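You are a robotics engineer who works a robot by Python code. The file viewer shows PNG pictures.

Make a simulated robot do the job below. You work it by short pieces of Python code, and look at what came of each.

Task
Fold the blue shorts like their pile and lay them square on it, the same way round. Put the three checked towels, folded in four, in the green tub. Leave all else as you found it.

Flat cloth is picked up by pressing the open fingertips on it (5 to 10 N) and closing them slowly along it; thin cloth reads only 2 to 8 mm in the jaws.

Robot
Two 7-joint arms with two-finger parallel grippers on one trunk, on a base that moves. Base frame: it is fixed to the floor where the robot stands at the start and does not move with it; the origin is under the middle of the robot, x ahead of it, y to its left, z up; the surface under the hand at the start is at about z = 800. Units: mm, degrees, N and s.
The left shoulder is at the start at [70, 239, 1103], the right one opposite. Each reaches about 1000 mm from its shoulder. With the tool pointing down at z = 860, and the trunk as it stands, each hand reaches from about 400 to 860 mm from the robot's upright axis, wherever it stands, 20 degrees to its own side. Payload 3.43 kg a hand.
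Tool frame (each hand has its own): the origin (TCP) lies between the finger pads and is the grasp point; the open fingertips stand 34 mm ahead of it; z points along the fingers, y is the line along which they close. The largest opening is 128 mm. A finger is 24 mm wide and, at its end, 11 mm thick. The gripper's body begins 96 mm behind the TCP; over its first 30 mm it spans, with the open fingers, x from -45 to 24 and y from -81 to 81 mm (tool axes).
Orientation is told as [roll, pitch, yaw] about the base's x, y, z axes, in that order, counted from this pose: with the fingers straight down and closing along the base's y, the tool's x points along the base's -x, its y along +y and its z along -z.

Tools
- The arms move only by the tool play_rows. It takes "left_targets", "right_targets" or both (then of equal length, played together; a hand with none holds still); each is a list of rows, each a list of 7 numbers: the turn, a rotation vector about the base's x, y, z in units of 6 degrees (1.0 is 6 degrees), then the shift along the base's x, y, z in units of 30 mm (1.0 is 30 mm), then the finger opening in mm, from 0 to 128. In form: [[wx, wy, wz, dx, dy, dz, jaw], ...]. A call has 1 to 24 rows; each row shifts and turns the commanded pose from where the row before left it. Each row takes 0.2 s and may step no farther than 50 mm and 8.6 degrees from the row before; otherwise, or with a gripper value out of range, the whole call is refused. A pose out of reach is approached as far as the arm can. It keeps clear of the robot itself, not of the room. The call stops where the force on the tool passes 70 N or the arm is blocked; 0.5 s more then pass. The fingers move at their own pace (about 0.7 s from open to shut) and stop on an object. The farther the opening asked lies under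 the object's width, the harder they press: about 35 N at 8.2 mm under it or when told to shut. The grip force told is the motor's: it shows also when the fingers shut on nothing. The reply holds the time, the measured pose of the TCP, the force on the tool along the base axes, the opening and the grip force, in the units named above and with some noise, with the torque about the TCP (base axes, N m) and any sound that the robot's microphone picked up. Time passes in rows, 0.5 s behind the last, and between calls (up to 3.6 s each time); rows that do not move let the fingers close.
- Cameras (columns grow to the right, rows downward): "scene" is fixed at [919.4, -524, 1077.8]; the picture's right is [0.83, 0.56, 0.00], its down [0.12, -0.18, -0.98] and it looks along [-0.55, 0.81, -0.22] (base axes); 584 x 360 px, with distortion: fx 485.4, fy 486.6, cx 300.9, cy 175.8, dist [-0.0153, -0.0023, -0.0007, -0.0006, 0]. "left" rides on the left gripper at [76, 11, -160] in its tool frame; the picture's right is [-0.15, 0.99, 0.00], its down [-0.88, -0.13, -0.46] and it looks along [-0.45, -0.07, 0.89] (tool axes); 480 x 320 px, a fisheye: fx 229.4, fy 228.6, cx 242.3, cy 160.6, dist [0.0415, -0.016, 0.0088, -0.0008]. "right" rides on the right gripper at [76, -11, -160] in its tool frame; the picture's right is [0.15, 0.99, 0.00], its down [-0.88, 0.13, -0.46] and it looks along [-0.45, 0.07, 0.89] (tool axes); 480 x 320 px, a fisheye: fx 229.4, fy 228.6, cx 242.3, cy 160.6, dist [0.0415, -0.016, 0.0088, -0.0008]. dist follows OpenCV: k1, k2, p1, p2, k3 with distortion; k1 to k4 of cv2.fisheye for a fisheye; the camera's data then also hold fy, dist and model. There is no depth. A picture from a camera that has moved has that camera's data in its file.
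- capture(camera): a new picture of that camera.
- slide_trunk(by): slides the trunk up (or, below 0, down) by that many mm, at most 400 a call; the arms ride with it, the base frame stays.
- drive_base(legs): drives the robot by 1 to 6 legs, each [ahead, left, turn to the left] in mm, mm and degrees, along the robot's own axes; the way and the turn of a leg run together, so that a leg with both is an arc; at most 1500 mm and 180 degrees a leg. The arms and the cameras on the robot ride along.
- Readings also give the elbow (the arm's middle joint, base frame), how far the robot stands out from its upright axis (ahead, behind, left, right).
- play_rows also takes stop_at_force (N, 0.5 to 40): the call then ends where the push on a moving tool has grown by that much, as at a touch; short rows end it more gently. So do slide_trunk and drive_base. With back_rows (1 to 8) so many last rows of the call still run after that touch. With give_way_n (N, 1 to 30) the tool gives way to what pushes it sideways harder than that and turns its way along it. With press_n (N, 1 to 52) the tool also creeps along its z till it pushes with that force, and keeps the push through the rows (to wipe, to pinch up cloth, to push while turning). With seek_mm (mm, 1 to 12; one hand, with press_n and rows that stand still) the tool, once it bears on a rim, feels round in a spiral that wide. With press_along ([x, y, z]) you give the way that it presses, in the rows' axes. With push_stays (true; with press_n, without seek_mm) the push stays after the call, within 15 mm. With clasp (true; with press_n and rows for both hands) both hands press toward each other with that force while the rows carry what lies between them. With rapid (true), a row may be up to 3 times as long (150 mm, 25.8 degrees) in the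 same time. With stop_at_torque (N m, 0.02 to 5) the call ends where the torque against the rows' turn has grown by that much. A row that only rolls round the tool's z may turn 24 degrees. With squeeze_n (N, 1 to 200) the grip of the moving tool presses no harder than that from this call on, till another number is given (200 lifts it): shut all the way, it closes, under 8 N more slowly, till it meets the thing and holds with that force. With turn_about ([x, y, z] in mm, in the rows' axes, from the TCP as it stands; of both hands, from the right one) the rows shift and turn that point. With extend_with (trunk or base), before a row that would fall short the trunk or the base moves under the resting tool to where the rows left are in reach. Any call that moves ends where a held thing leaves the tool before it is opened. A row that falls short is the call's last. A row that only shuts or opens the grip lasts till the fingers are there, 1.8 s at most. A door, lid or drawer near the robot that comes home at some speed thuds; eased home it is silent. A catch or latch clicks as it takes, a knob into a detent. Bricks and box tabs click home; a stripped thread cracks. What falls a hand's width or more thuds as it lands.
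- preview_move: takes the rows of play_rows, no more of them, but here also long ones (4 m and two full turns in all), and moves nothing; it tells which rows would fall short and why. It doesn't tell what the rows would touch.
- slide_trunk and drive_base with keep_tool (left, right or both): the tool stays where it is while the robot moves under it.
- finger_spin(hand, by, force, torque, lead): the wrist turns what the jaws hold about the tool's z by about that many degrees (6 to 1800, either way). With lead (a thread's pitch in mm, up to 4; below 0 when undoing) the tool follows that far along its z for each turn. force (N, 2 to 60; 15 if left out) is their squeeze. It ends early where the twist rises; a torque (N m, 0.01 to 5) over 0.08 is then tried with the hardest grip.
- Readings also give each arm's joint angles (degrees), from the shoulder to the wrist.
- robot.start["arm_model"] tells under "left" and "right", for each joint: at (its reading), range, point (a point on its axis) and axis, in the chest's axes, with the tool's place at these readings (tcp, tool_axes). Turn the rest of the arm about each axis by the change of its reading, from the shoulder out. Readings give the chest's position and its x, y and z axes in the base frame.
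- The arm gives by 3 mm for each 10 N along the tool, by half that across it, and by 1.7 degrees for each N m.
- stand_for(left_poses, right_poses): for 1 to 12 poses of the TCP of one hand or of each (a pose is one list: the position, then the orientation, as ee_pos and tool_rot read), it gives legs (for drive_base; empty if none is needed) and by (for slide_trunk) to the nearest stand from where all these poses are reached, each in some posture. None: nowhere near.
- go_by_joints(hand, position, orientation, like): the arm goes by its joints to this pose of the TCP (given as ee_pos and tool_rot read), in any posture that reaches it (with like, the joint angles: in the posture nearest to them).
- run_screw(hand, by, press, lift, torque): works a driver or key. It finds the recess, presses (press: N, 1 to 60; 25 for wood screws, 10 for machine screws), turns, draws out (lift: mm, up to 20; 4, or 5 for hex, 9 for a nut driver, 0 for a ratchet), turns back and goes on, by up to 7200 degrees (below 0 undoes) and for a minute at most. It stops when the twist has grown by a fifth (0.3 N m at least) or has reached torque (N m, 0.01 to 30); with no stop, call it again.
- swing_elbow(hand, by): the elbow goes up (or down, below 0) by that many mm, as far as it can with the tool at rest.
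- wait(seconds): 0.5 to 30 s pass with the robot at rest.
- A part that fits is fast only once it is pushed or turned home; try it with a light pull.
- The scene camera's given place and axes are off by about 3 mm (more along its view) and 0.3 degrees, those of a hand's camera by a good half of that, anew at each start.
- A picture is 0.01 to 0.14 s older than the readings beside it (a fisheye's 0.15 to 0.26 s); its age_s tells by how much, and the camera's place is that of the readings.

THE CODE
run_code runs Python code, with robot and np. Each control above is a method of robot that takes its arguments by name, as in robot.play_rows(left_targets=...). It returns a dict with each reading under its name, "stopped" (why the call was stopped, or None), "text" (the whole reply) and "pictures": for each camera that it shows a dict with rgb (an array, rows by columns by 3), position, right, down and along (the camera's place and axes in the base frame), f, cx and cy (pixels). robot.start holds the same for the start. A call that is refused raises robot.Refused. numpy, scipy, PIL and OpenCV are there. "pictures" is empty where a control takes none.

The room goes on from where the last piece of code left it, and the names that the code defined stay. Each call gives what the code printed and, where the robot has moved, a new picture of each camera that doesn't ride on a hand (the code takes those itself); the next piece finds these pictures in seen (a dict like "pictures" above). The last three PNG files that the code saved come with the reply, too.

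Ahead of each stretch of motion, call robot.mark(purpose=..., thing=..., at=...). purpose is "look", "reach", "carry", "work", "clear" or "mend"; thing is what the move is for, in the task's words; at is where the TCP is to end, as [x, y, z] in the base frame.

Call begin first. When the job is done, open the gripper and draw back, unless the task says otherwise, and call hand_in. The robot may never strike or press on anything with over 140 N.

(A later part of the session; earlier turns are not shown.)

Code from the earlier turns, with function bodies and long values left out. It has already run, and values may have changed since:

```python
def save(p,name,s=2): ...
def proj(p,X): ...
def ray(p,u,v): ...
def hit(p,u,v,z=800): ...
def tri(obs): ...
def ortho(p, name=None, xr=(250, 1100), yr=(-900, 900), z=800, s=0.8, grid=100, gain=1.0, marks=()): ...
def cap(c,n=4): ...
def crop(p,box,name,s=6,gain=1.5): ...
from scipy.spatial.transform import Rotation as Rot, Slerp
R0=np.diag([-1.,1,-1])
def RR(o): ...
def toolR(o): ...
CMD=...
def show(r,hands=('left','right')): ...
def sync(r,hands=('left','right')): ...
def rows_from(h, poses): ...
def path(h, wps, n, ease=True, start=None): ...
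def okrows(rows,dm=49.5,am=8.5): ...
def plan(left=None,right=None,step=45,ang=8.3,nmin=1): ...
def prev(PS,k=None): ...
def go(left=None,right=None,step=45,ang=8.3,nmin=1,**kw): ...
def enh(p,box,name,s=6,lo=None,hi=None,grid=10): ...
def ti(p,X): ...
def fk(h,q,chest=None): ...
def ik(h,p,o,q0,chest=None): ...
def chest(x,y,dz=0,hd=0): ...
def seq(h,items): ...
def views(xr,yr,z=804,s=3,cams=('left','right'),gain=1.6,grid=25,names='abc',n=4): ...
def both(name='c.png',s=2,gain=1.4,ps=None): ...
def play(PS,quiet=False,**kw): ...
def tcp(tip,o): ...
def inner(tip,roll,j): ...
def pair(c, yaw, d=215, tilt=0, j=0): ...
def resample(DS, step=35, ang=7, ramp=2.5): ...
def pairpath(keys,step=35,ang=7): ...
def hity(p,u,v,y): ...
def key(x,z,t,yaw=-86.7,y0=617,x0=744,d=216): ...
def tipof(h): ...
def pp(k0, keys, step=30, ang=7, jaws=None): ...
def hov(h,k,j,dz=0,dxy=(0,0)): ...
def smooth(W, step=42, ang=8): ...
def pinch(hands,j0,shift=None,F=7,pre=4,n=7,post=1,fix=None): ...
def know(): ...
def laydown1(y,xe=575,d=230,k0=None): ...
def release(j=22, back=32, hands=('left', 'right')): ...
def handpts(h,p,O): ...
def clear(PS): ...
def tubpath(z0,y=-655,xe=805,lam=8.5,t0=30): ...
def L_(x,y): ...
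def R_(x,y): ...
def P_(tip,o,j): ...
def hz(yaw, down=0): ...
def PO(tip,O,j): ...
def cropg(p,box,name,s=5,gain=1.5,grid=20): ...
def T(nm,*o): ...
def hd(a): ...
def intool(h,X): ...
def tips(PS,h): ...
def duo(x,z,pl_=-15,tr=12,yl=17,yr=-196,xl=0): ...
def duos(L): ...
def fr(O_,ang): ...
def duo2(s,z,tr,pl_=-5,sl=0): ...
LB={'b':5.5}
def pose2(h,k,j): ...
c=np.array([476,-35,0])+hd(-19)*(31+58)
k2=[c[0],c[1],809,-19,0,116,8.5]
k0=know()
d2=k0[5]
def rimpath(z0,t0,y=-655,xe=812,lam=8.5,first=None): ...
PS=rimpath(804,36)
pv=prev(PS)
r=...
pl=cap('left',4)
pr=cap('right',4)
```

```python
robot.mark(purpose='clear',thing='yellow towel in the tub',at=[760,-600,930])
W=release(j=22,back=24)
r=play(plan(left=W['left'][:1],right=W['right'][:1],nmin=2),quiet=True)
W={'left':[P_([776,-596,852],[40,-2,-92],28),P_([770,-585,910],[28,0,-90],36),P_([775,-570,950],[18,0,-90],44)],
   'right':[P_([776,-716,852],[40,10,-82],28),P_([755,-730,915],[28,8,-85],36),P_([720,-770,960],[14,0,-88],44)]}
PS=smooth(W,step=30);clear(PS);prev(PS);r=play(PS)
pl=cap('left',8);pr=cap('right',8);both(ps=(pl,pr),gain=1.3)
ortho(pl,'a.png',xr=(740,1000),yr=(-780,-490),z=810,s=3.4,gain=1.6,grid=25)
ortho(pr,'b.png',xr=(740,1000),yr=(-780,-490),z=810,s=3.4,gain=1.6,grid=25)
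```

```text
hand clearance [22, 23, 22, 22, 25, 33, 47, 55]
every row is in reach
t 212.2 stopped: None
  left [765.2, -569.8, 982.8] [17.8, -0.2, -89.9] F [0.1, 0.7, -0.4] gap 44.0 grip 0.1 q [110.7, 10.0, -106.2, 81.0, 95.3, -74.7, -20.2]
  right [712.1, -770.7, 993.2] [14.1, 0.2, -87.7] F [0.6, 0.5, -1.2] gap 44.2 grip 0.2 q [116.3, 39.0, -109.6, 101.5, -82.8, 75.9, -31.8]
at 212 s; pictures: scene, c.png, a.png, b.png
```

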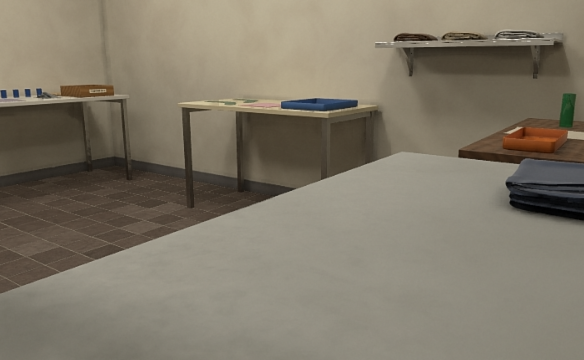

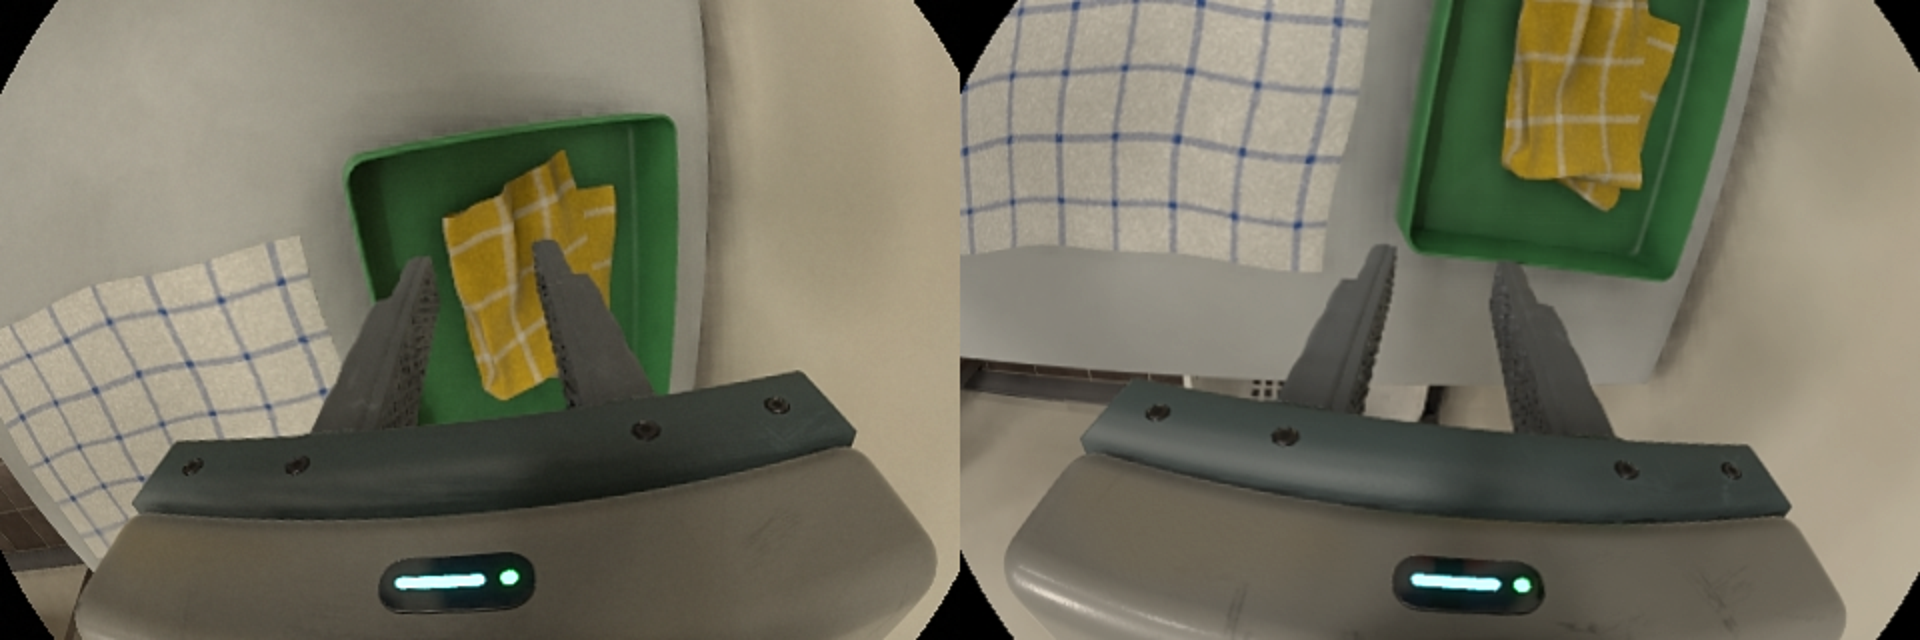

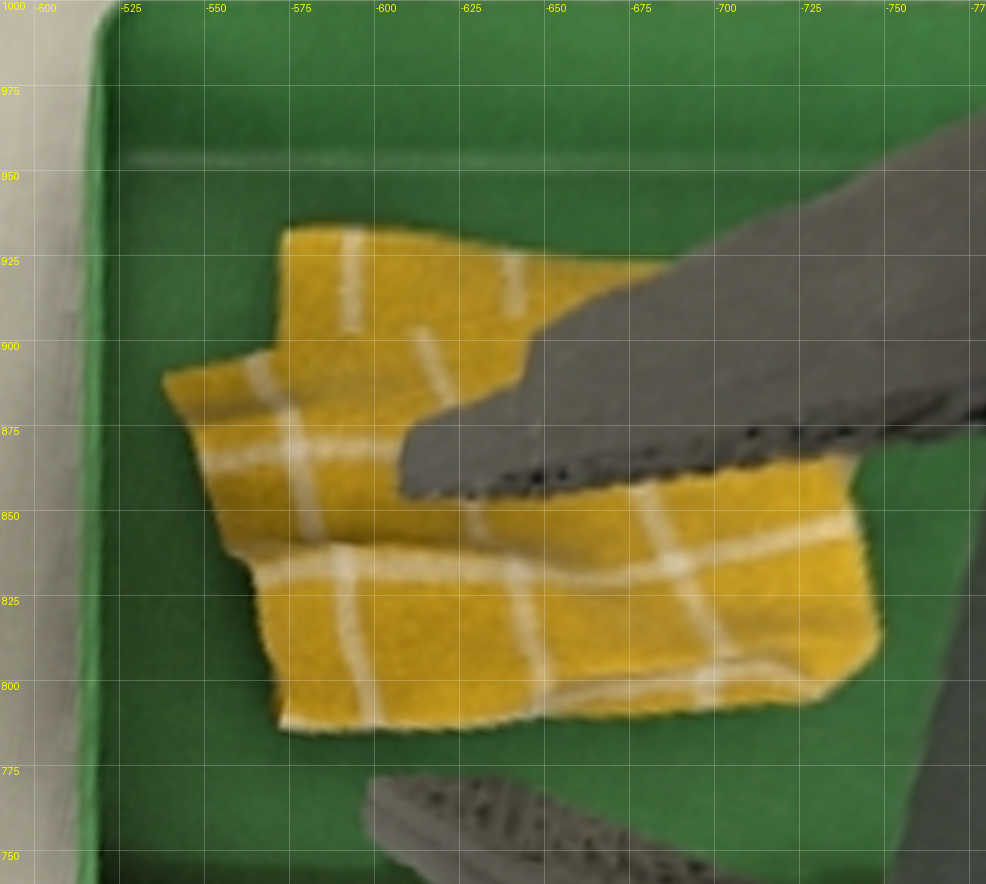

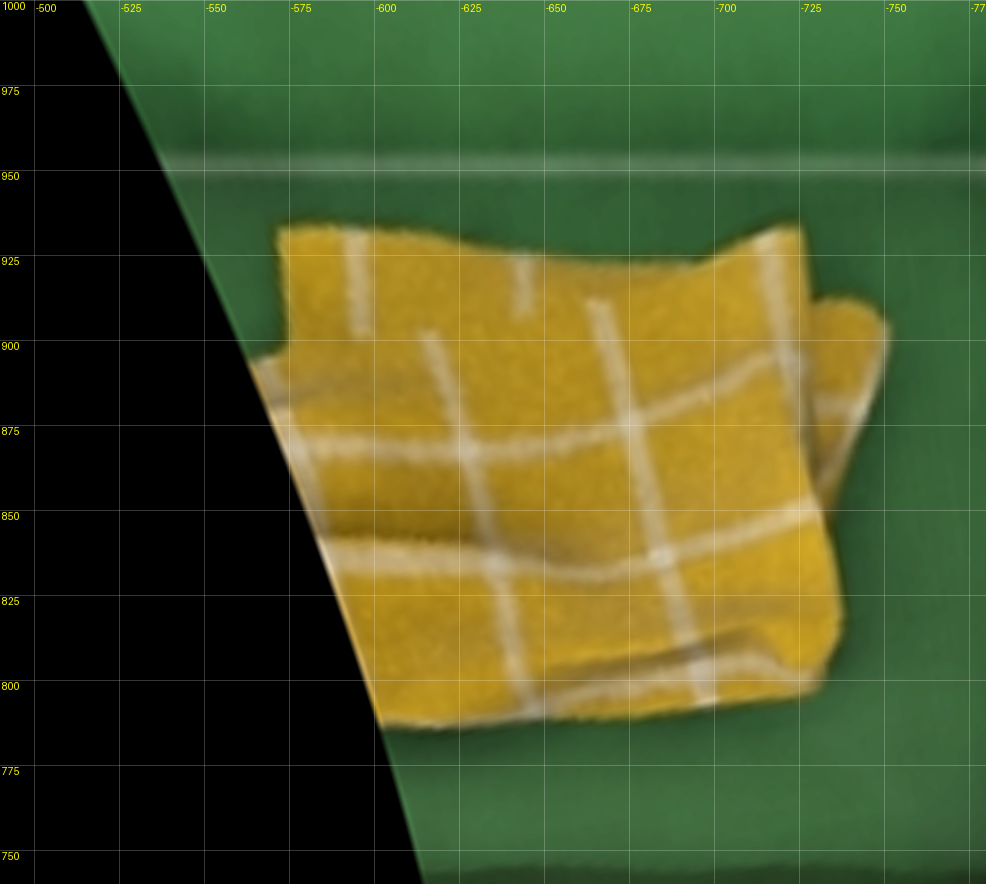

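```python
robot.mark(purpose='mend',thing='yellow towel: draw its top corner square',at=[905,-583,850])
r=robot.drive_base(legs=[[48,28,0]]);sync(r);print(r['robot x, y, heading'])
PS=smooth({'left':[P_([862,-552,875],[3,0,-74],28),P_([868,-554,825],[0,0,-72],28)]},step=28);clear(PS);pv=prev(PS)
if 'every row' in pv['text']: r=play(PS)
pl=cap('left',6);pr=cap('right',6);ortho(pl,'a.png',xr=(780,960),yr=(-660,-490),z=808,s=5,gain=1.6,grid=25,marks=[tipof('left')])
both(gain=1.3,ps=(pl,pr))
```

```text
[101.6, -531.9, 0.3]
hand clearance [57, 64, 79, 99, 115, 123, 127]
every row is in reach
t 215.9 stopped: None
  left [868.3, -553.9, 858.6] [-0.2, -0.1, -72.0] F [-0.3, 0.3, 0.3] gap 29.0 grip 0.1 q [95.1, -3.8, -106.7, 40.6, 106.4, -82.7, -29.7]
at 216 s; pictures: scene, a.png, c.png
```

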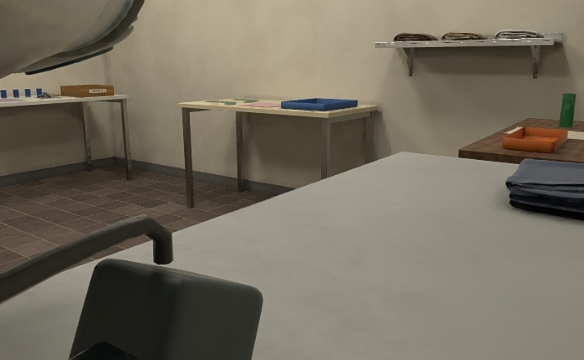

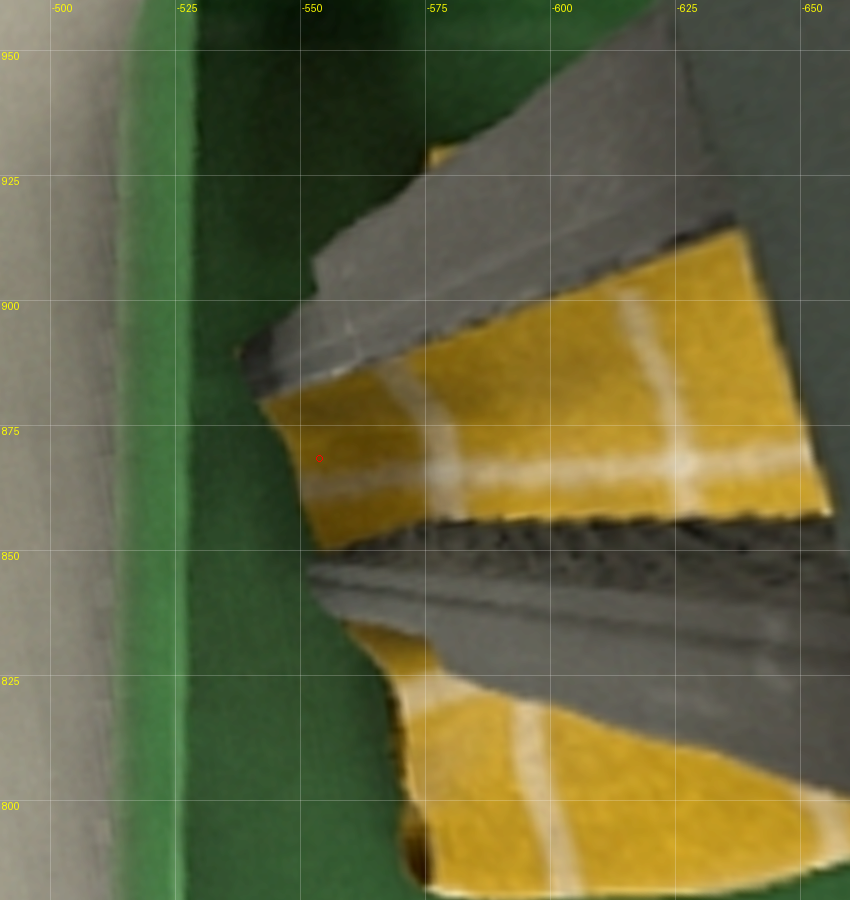

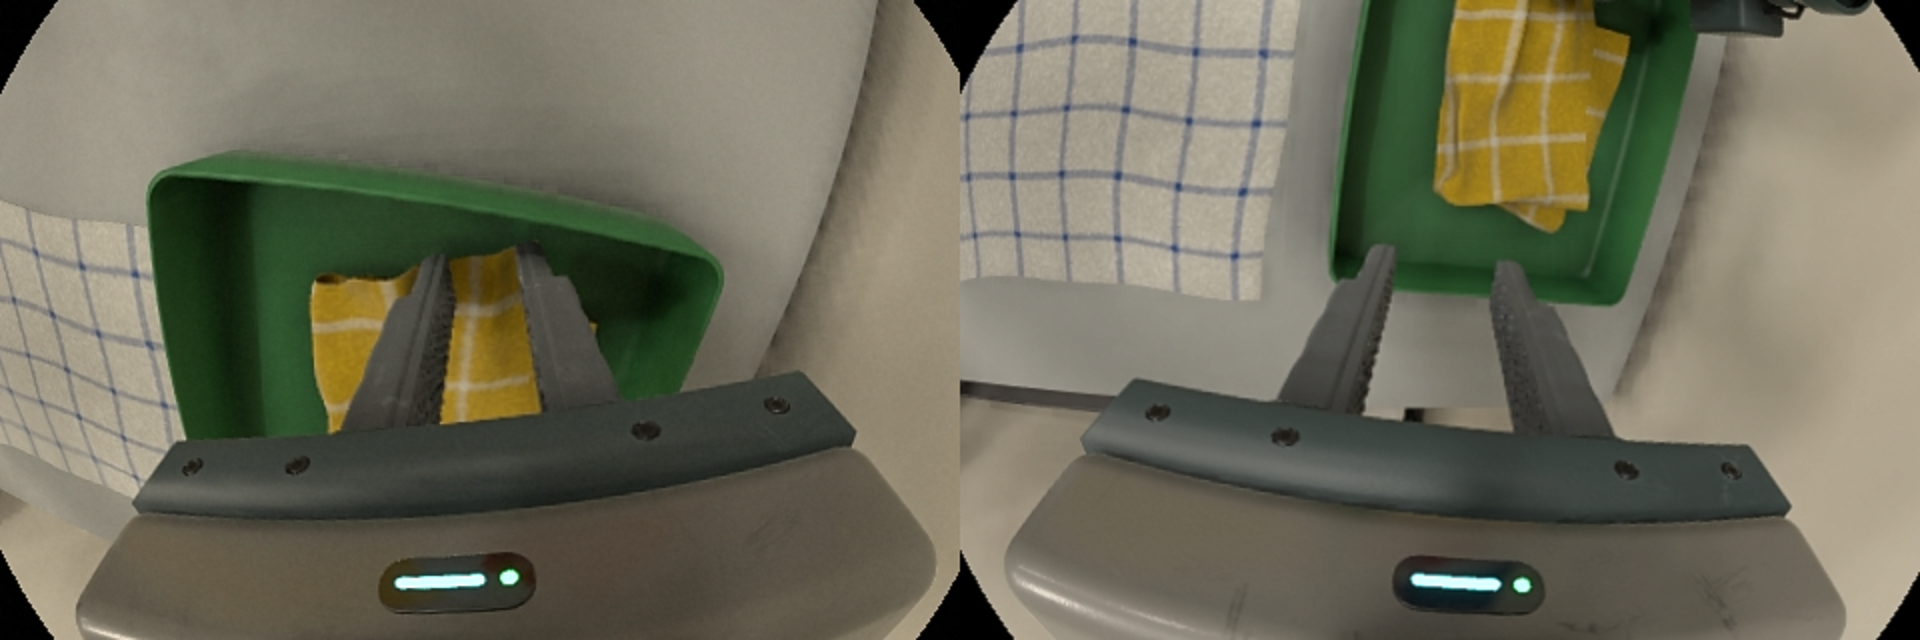

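```python
r=play(smooth({'left':[P_([868,-554,810],[0,0,-72],28)]},step=14),quiet=True)
r=pinch(('left',),28,F=6,pre=4,n=5,fix={'left':[0,0,-2]})
PS=smooth({'left':[P_([875,-563,828],[5,0,-80],0),P_([891,-583,822],[10,0,-90],0)]},step=14);prev(PS);r=play(PS)
pl=cap('left',4);pr=cap('right',4);both(gain=1.3,ps=(pl,pr));ortho(pl,'a.png',xr=(760,960),yr=(-700,-490),z=810,s=4,gain=1.6,grid=25,marks=[tipof('left')])
```

```text
t 219.0 stopped: None
  left [868.2, -554.4, 839.6] [0.2, 0.1, -72.0] F [-0.9, 0.0, 6.4] gap 2.4 grip 35.5 q [93.4, -4.0, -106.6, 40.4, 104.9, -81.6, -29.5]
every row is in reach
t 220.6 stopped: None
  left [884.7, -582.7, 852.5] [9.9, 0.0, -89.9] F [0.0, 0.8, 0.2] gap 2.2 grip 34.8 q [95.1, -4.1, -106.6, 46.8, 97.5, -74.6, -39.6]
at 221 s; pictures: scene, c.png, a.png
```

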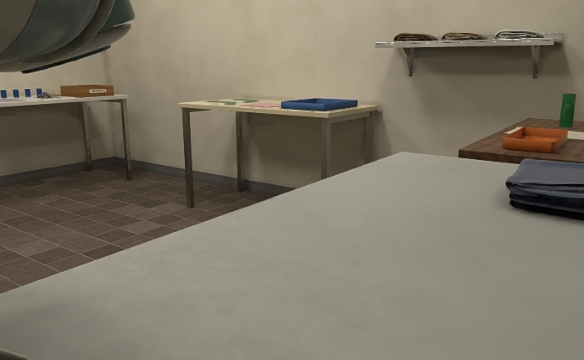

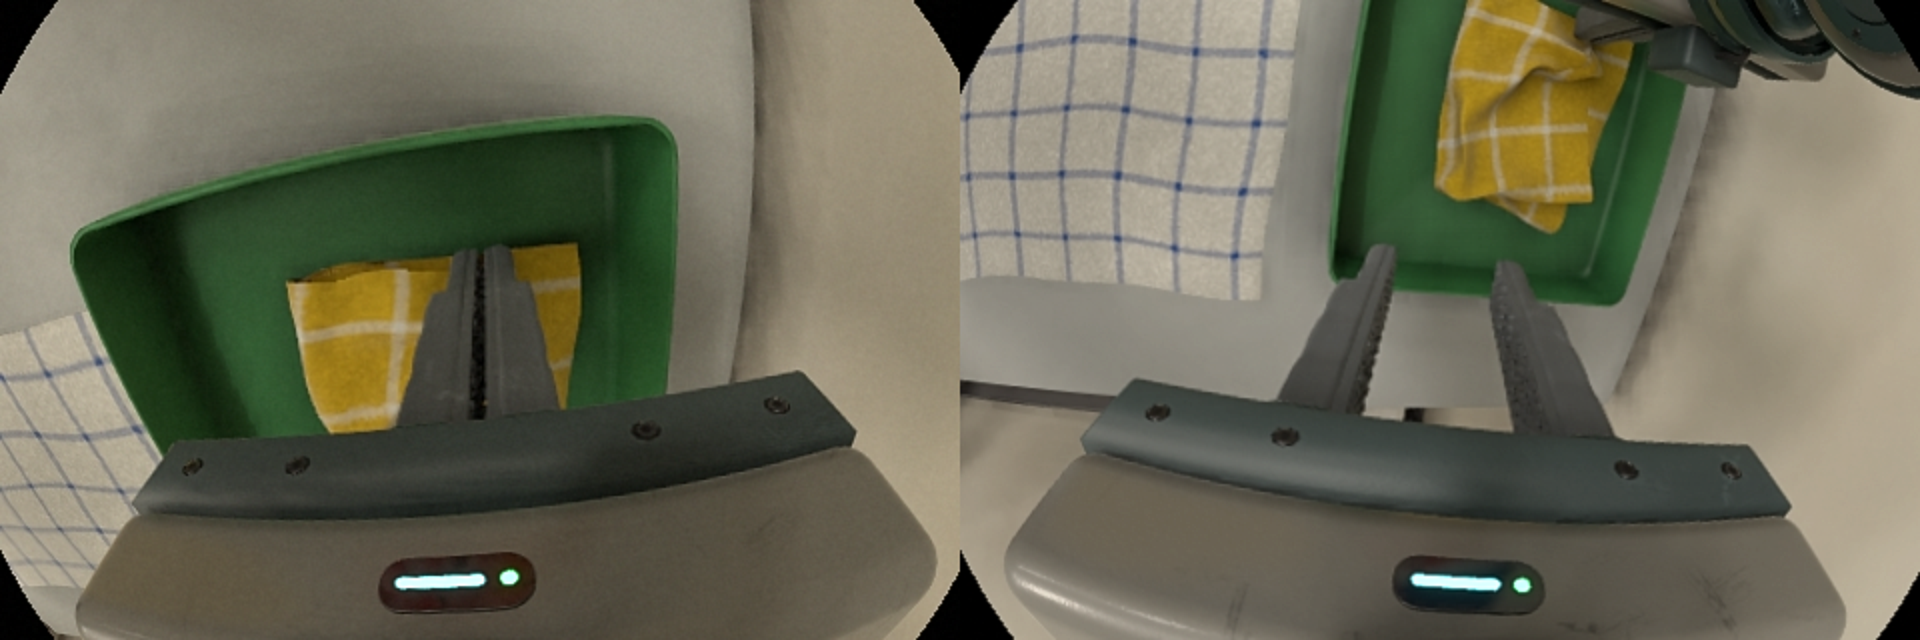

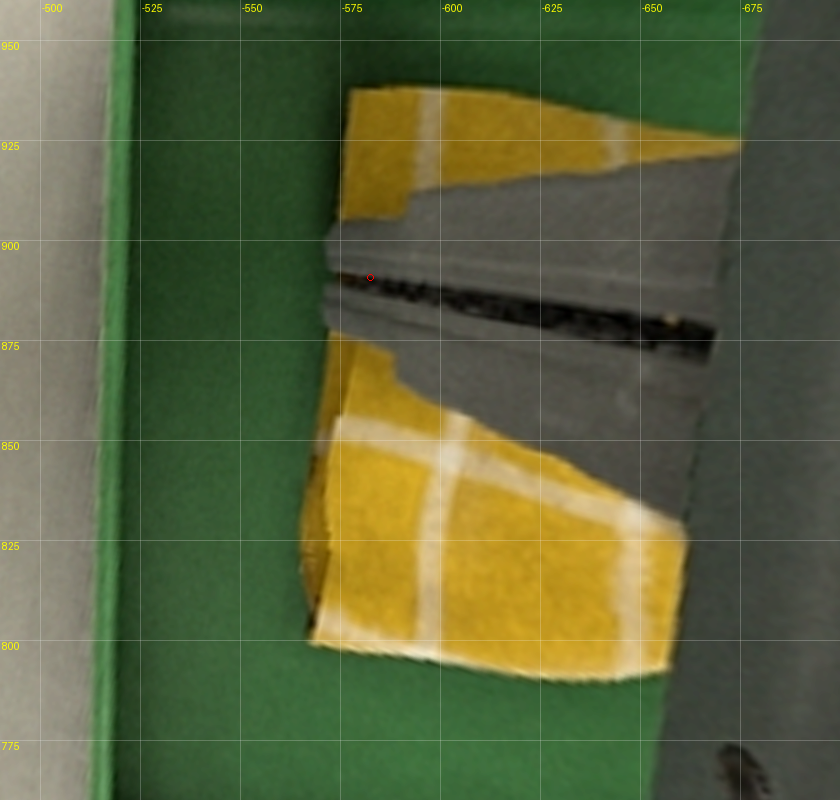

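```python
r=play(smooth({'left':[P_([896,-568,818],[10,0,-86],0)]},step=10),quiet=True)
robot.mark(purpose='clear',thing='yellow towel in the tub',at=[860,-568,930])
r=play(plan(left=[P_([904,-568,820],[10,0,-86],30)],nmin=2),quiet=True)
W={'left':[P_([903,-568,870],[12,0,-88],36),P_([800,-570,935],[12,0,-90],44)],'right':[PO([740,-760,960],[12,0,-88],44),PO([700,-775,950],[10,0,-90],44)]}
PS=smooth(W,step=34);clear(PS);r=play(PS)
pl=cap('left',6);pr=cap('right',6);both(ps=(pl,pr),gain=1.3)
ortho(pl,'a.png',xr=(740,1000),yr=(-780,-490),z=810,s=3.4,gain=1.6,grid=25)
ortho(pr,'b.png',xr=(300,1000),yr=(-880,-520),z=802,s=1.8,gain=1.2,grid=50)
```

```text
hand clearance [114, 121, 128, 118, 102, 88, 81]
t 224.9 stopped: None
  left [792.4, -569.7, 968.2] [11.9, 0.2, -89.9] F [0.3, 0.6, 0.0] gap 41.8 grip 0.2 q [108.9, 6.5, -104.6, 77.4, 99.7, -78.2, -21.1]
  right [693.6, -775.0, 983.8] [10.1, 0.1, -89.8] F [0.7, 0.4, -0.2] gap 44.2 grip 0.1 q [118.2, 45.9, -110.0, 111.9, -81.0, 79.1, -27.0]
at 225 s; pictures: scene, c.png, a.png, b.png
```

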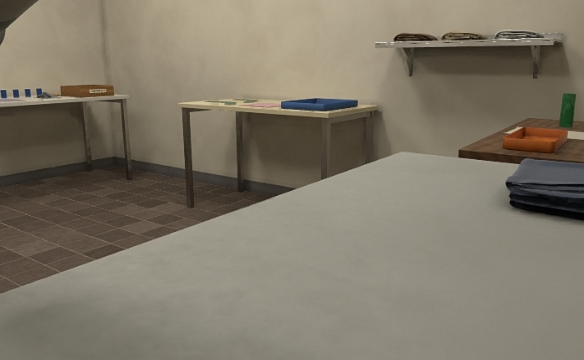

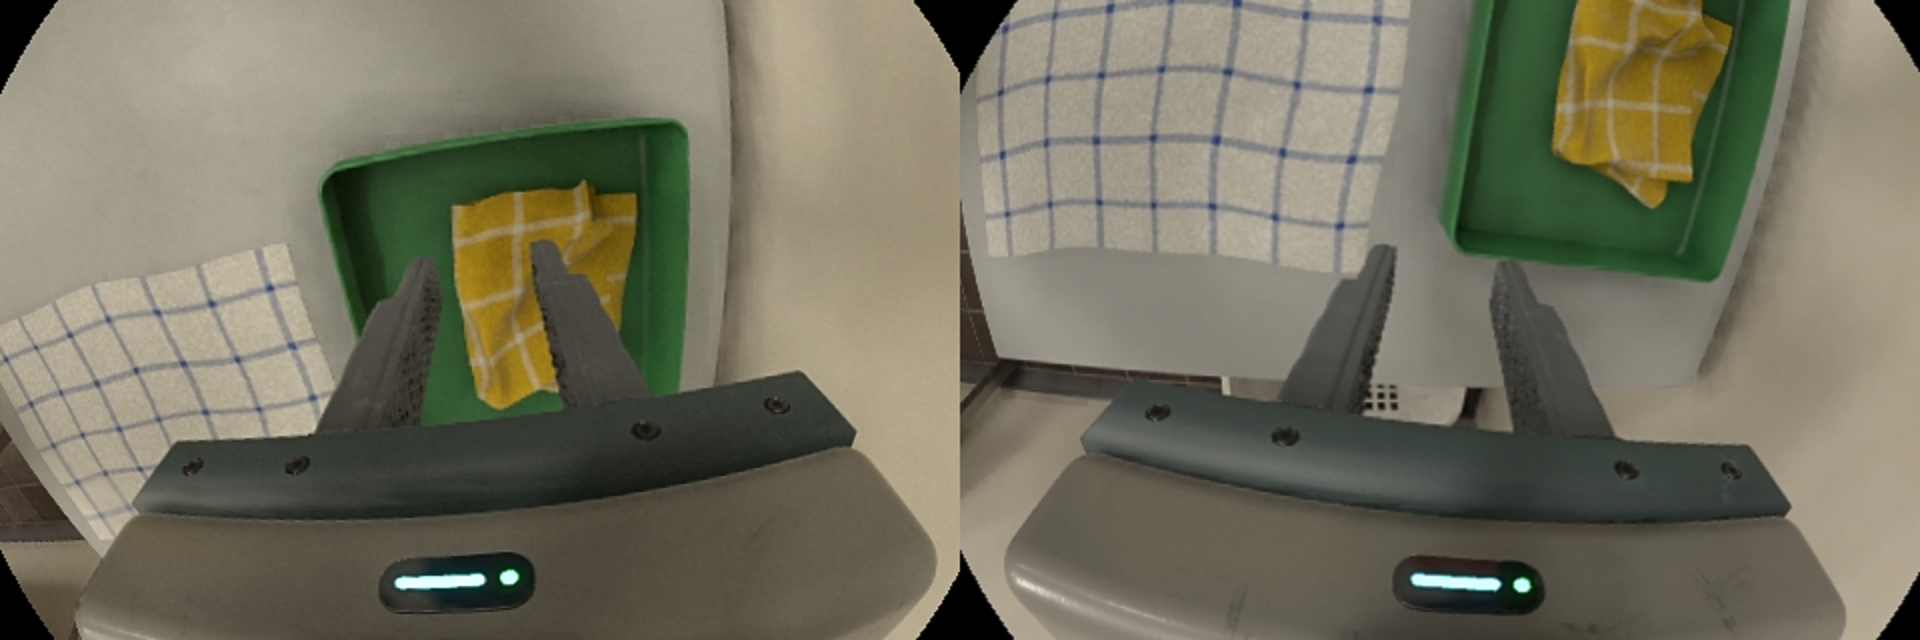

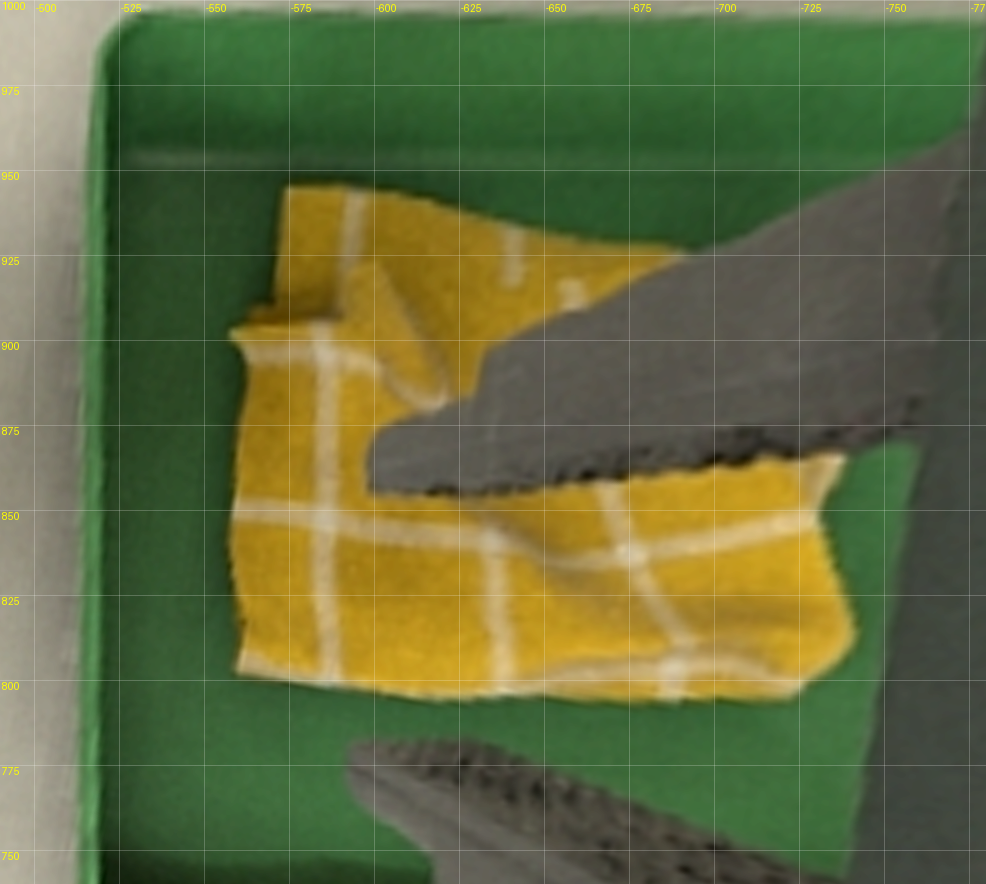

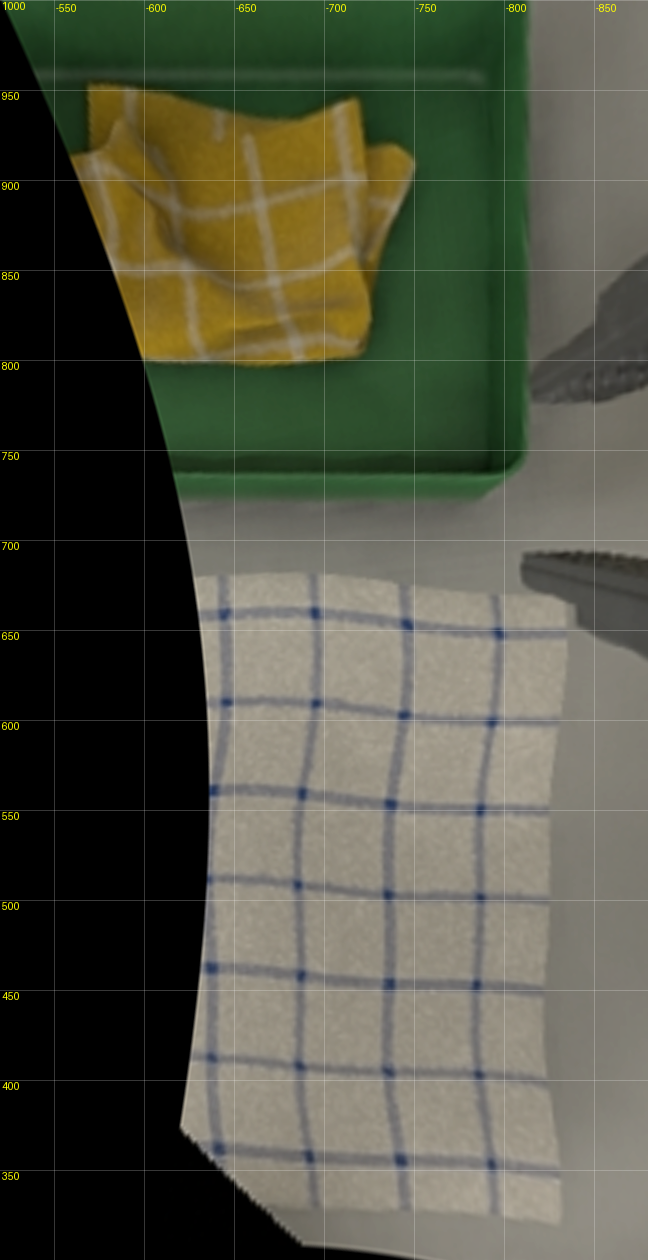

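```python
robot.mark(purpose='reach',thing='white checked towel, both ends of its middle line',at=[502,-688,840])
k1=[502,-688,806,-92.5,0,229,0]
PS=smooth({h:[hov(h,k1,46,75,(40,0)),pose2(h,k1,44)] for h in('left','right')})
print(len(PS['left']));clear(PS);pv=prev(PS)
if 'every row' in pv['text']: r=play(PS)
pl=cap('left');pr=cap('right')
ortho(pl,'a.png',xr=(300,720),yr=(-720,-500),z=802,s=2.4,gain=1.2,grid=25,marks=[tipof('left'),tipof('right')])
ortho(pr,'b.png',xr=(300,720),yr=(-870,-650),z=802,s=2.4,gain=1.2,grid=25,marks=[tipof('left'),tipof('right')])
```

```text
10
hand clearance [79, 76, 73, 73, 74, 76, 77, 77, 78, 78]
every row is in reach
t 227.5 stopped: None
  left [506.7, -572.9, 840.6] [0.0, -0.2, -92.9] F [0.2, -0.1, -0.1] gap 44.6 grip 0.1 q [105.1, 6.9, -109.2, 122.1, 93.8, -67.4, 18.8]
  right [497.0, -801.4, 840.5] [0.0, 0.0, -92.7] F [0.9, 0.5, 0.0] gap 44.2 grip 0.0 q [109.0, 57.8, -118.7, 142.0, -93.8, 74.6, -4.7]
at 227 s; pictures: scene, a.png, b.png
```

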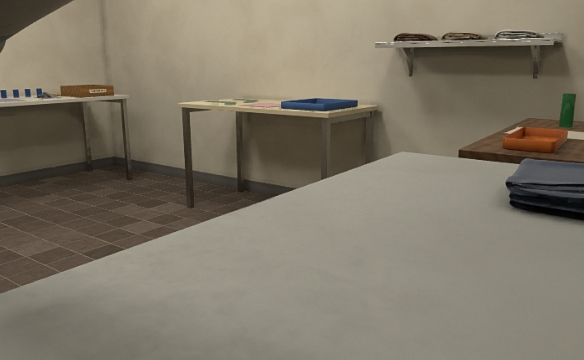

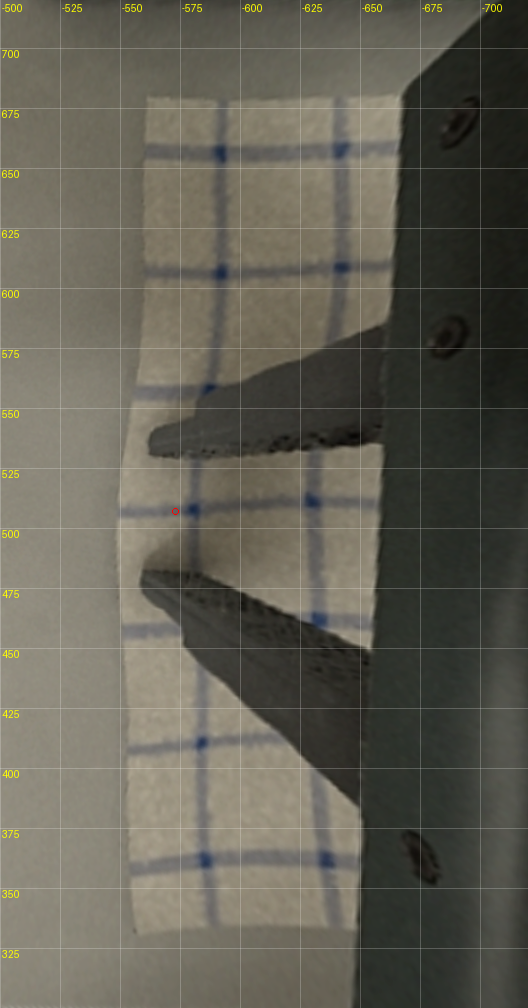

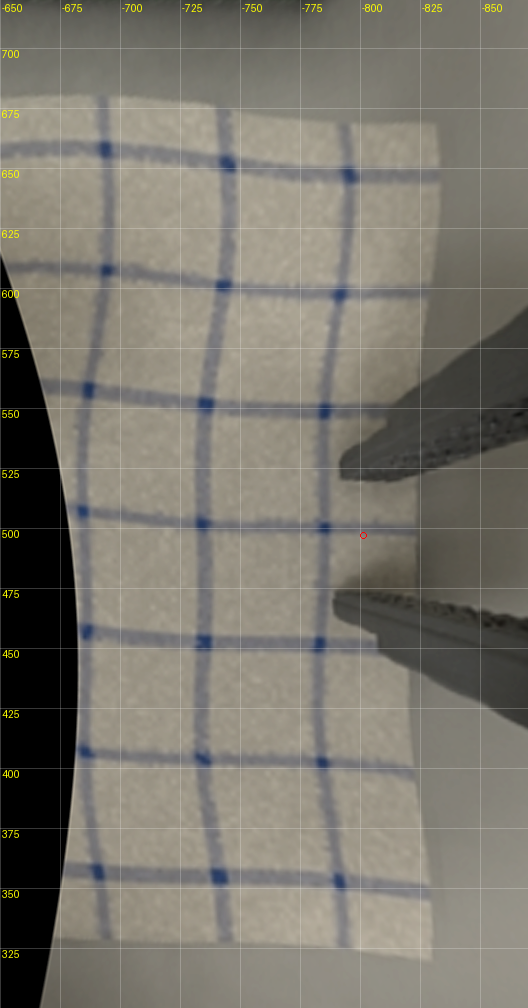

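```python
r=pinch(('left','right'),44,fix={'left':[-1.5,0,-3],'right':[-1.5,0,-3]},pre=5)
for h in CMD: CMD[h]['p'][2]-=2.5
def laydown1(y,xe=575,d=230,k0=None,t0=-18):
    k0=k0 or know()
    return pp(k0,[[k0[0]-25,(k0[1]+y)/2,900,-90,t0*.45,d,0],[xe-180,y,972,-90,t0,d,0],[xe-160,y,945,-90,min(t0,-22),d,0],[xe-80,y,880,-90,-30,d,0],[xe,y,810,-90,-33,d,0]],step=24,ang=6)
PS=laydown1(-685,583,229,t0=-27);pv=prev(PS)
both(gain=1.2)
```

```text
t 230.4 stopped: None
  left [504.9, -573.5, 835.6] [0.2, -0.3, -93.0] F [-0.2, 0.6, 5.9] gap 2.4 grip 34.9 q [104.6, 6.7, -109.5, 122.2, 92.8, -67.3, 19.3]
  right [496.2, -801.4, 835.6] [0.2, -0.2, -92.6] F [1.0, 0.7, 6.1] gap 2.2 grip 31.9 q [108.1, 57.7, -118.7, 142.0, -94.9, 74.5, -4.6]
every row is in reach
at 230 s; pictures: scene, c.png
```

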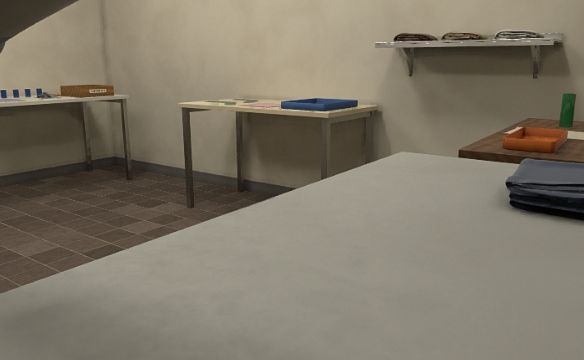

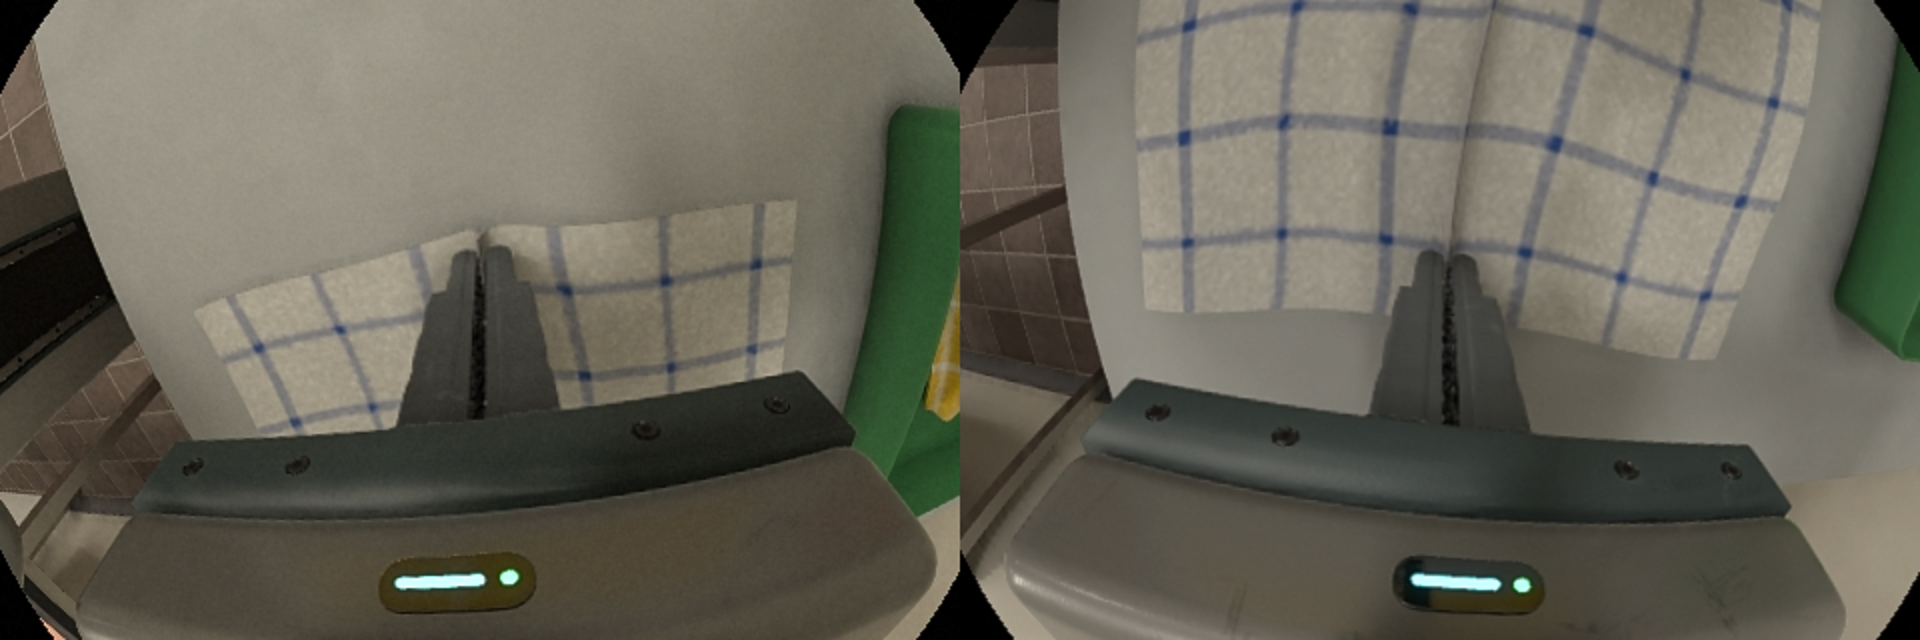

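```python
robot.mark(purpose='work',thing='white towel: fold in half',at=[601,-685,840])
r=play(PS);both('c.png',gain=1.2)
if not r['stopped']:
    robot.mark(purpose='clear',thing='white towel',at=[635,-685,865])
    W=release()
    r=play(plan(left=W['left'][:1],right=W['right'][:1],nmin=2),quiet=True)
    robot.mark(purpose='reach',thing='white towel, both ends of the second fold line',at=[516,-686,840])
    k2=[516,-686,808,0,0,122,8.5];km=[570,-686,890,-50,-8,200,6]
    W={h:[W[h][1],pose2(h,km,46),hov(h,k2,64,70)] for h in('left','right')}
    PS=smooth(W);clear(PS);pv=prev(PS)
    if 'every row' in pv['text']: r=play(PS)
    pl=cap('left');pr=cap('right')
    ortho(pl,'a.png',xr=(380,660),yr=(-870,-510),z=804,s=3,gain=1.2,grid=25,marks=[tipof('left'),tipof('right')])
    ortho(pr,'b.png',xr=(380,660),yr=(-870,-510),z=804,s=3,gain=1.2,grid=25,marks=[tipof('left'),tipof('right')])
```

```text
t 235.4 stopped: None
  left [601.9, -570.2, 838.5] [-32.8, 0.1, -89.6] F [-1.0, -2.0, 0.9] gap 2.2 grip 34.8 q [91.6, 8.0, -102.2, 82.0, 124.4, -88.8, -20.0]
  right [600.8, -799.5, 838.3] [-33.1, 0.0, -90.3] F [1.0, 1.5, 0.2] gap 2.2 grip 32.0 q [100.9, 42.0, -116.5, 97.7, -58.3, 91.1, -40.9]
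hand clearance [79, 80, 82, 80, 80, 82, 86, 88, 84, 77, 68, 56, 44, 34, 30]
every row is in reach
t 239.8 stopped: None
  left [453.0, -686.7, 912.5] [0.1, -2.9, 0.1] F [-0.3, 0.4, 0.5] gap 63.4 grip 0.1 q [126.6, -12.7, -109.9, 114.0, 114.0, -54.4, 112.8]
  right [585.5, -685.9, 911.1] [0.1, 14.3, 0.0] F [1.3, -0.1, 0.2] gap 63.5 grip 0.1 q [101.7, 37.3, -99.1, 114.2, -68.7, 87.9, -104.7]
at 240 s; pictures: scene, c.png, a.png, b.png
```

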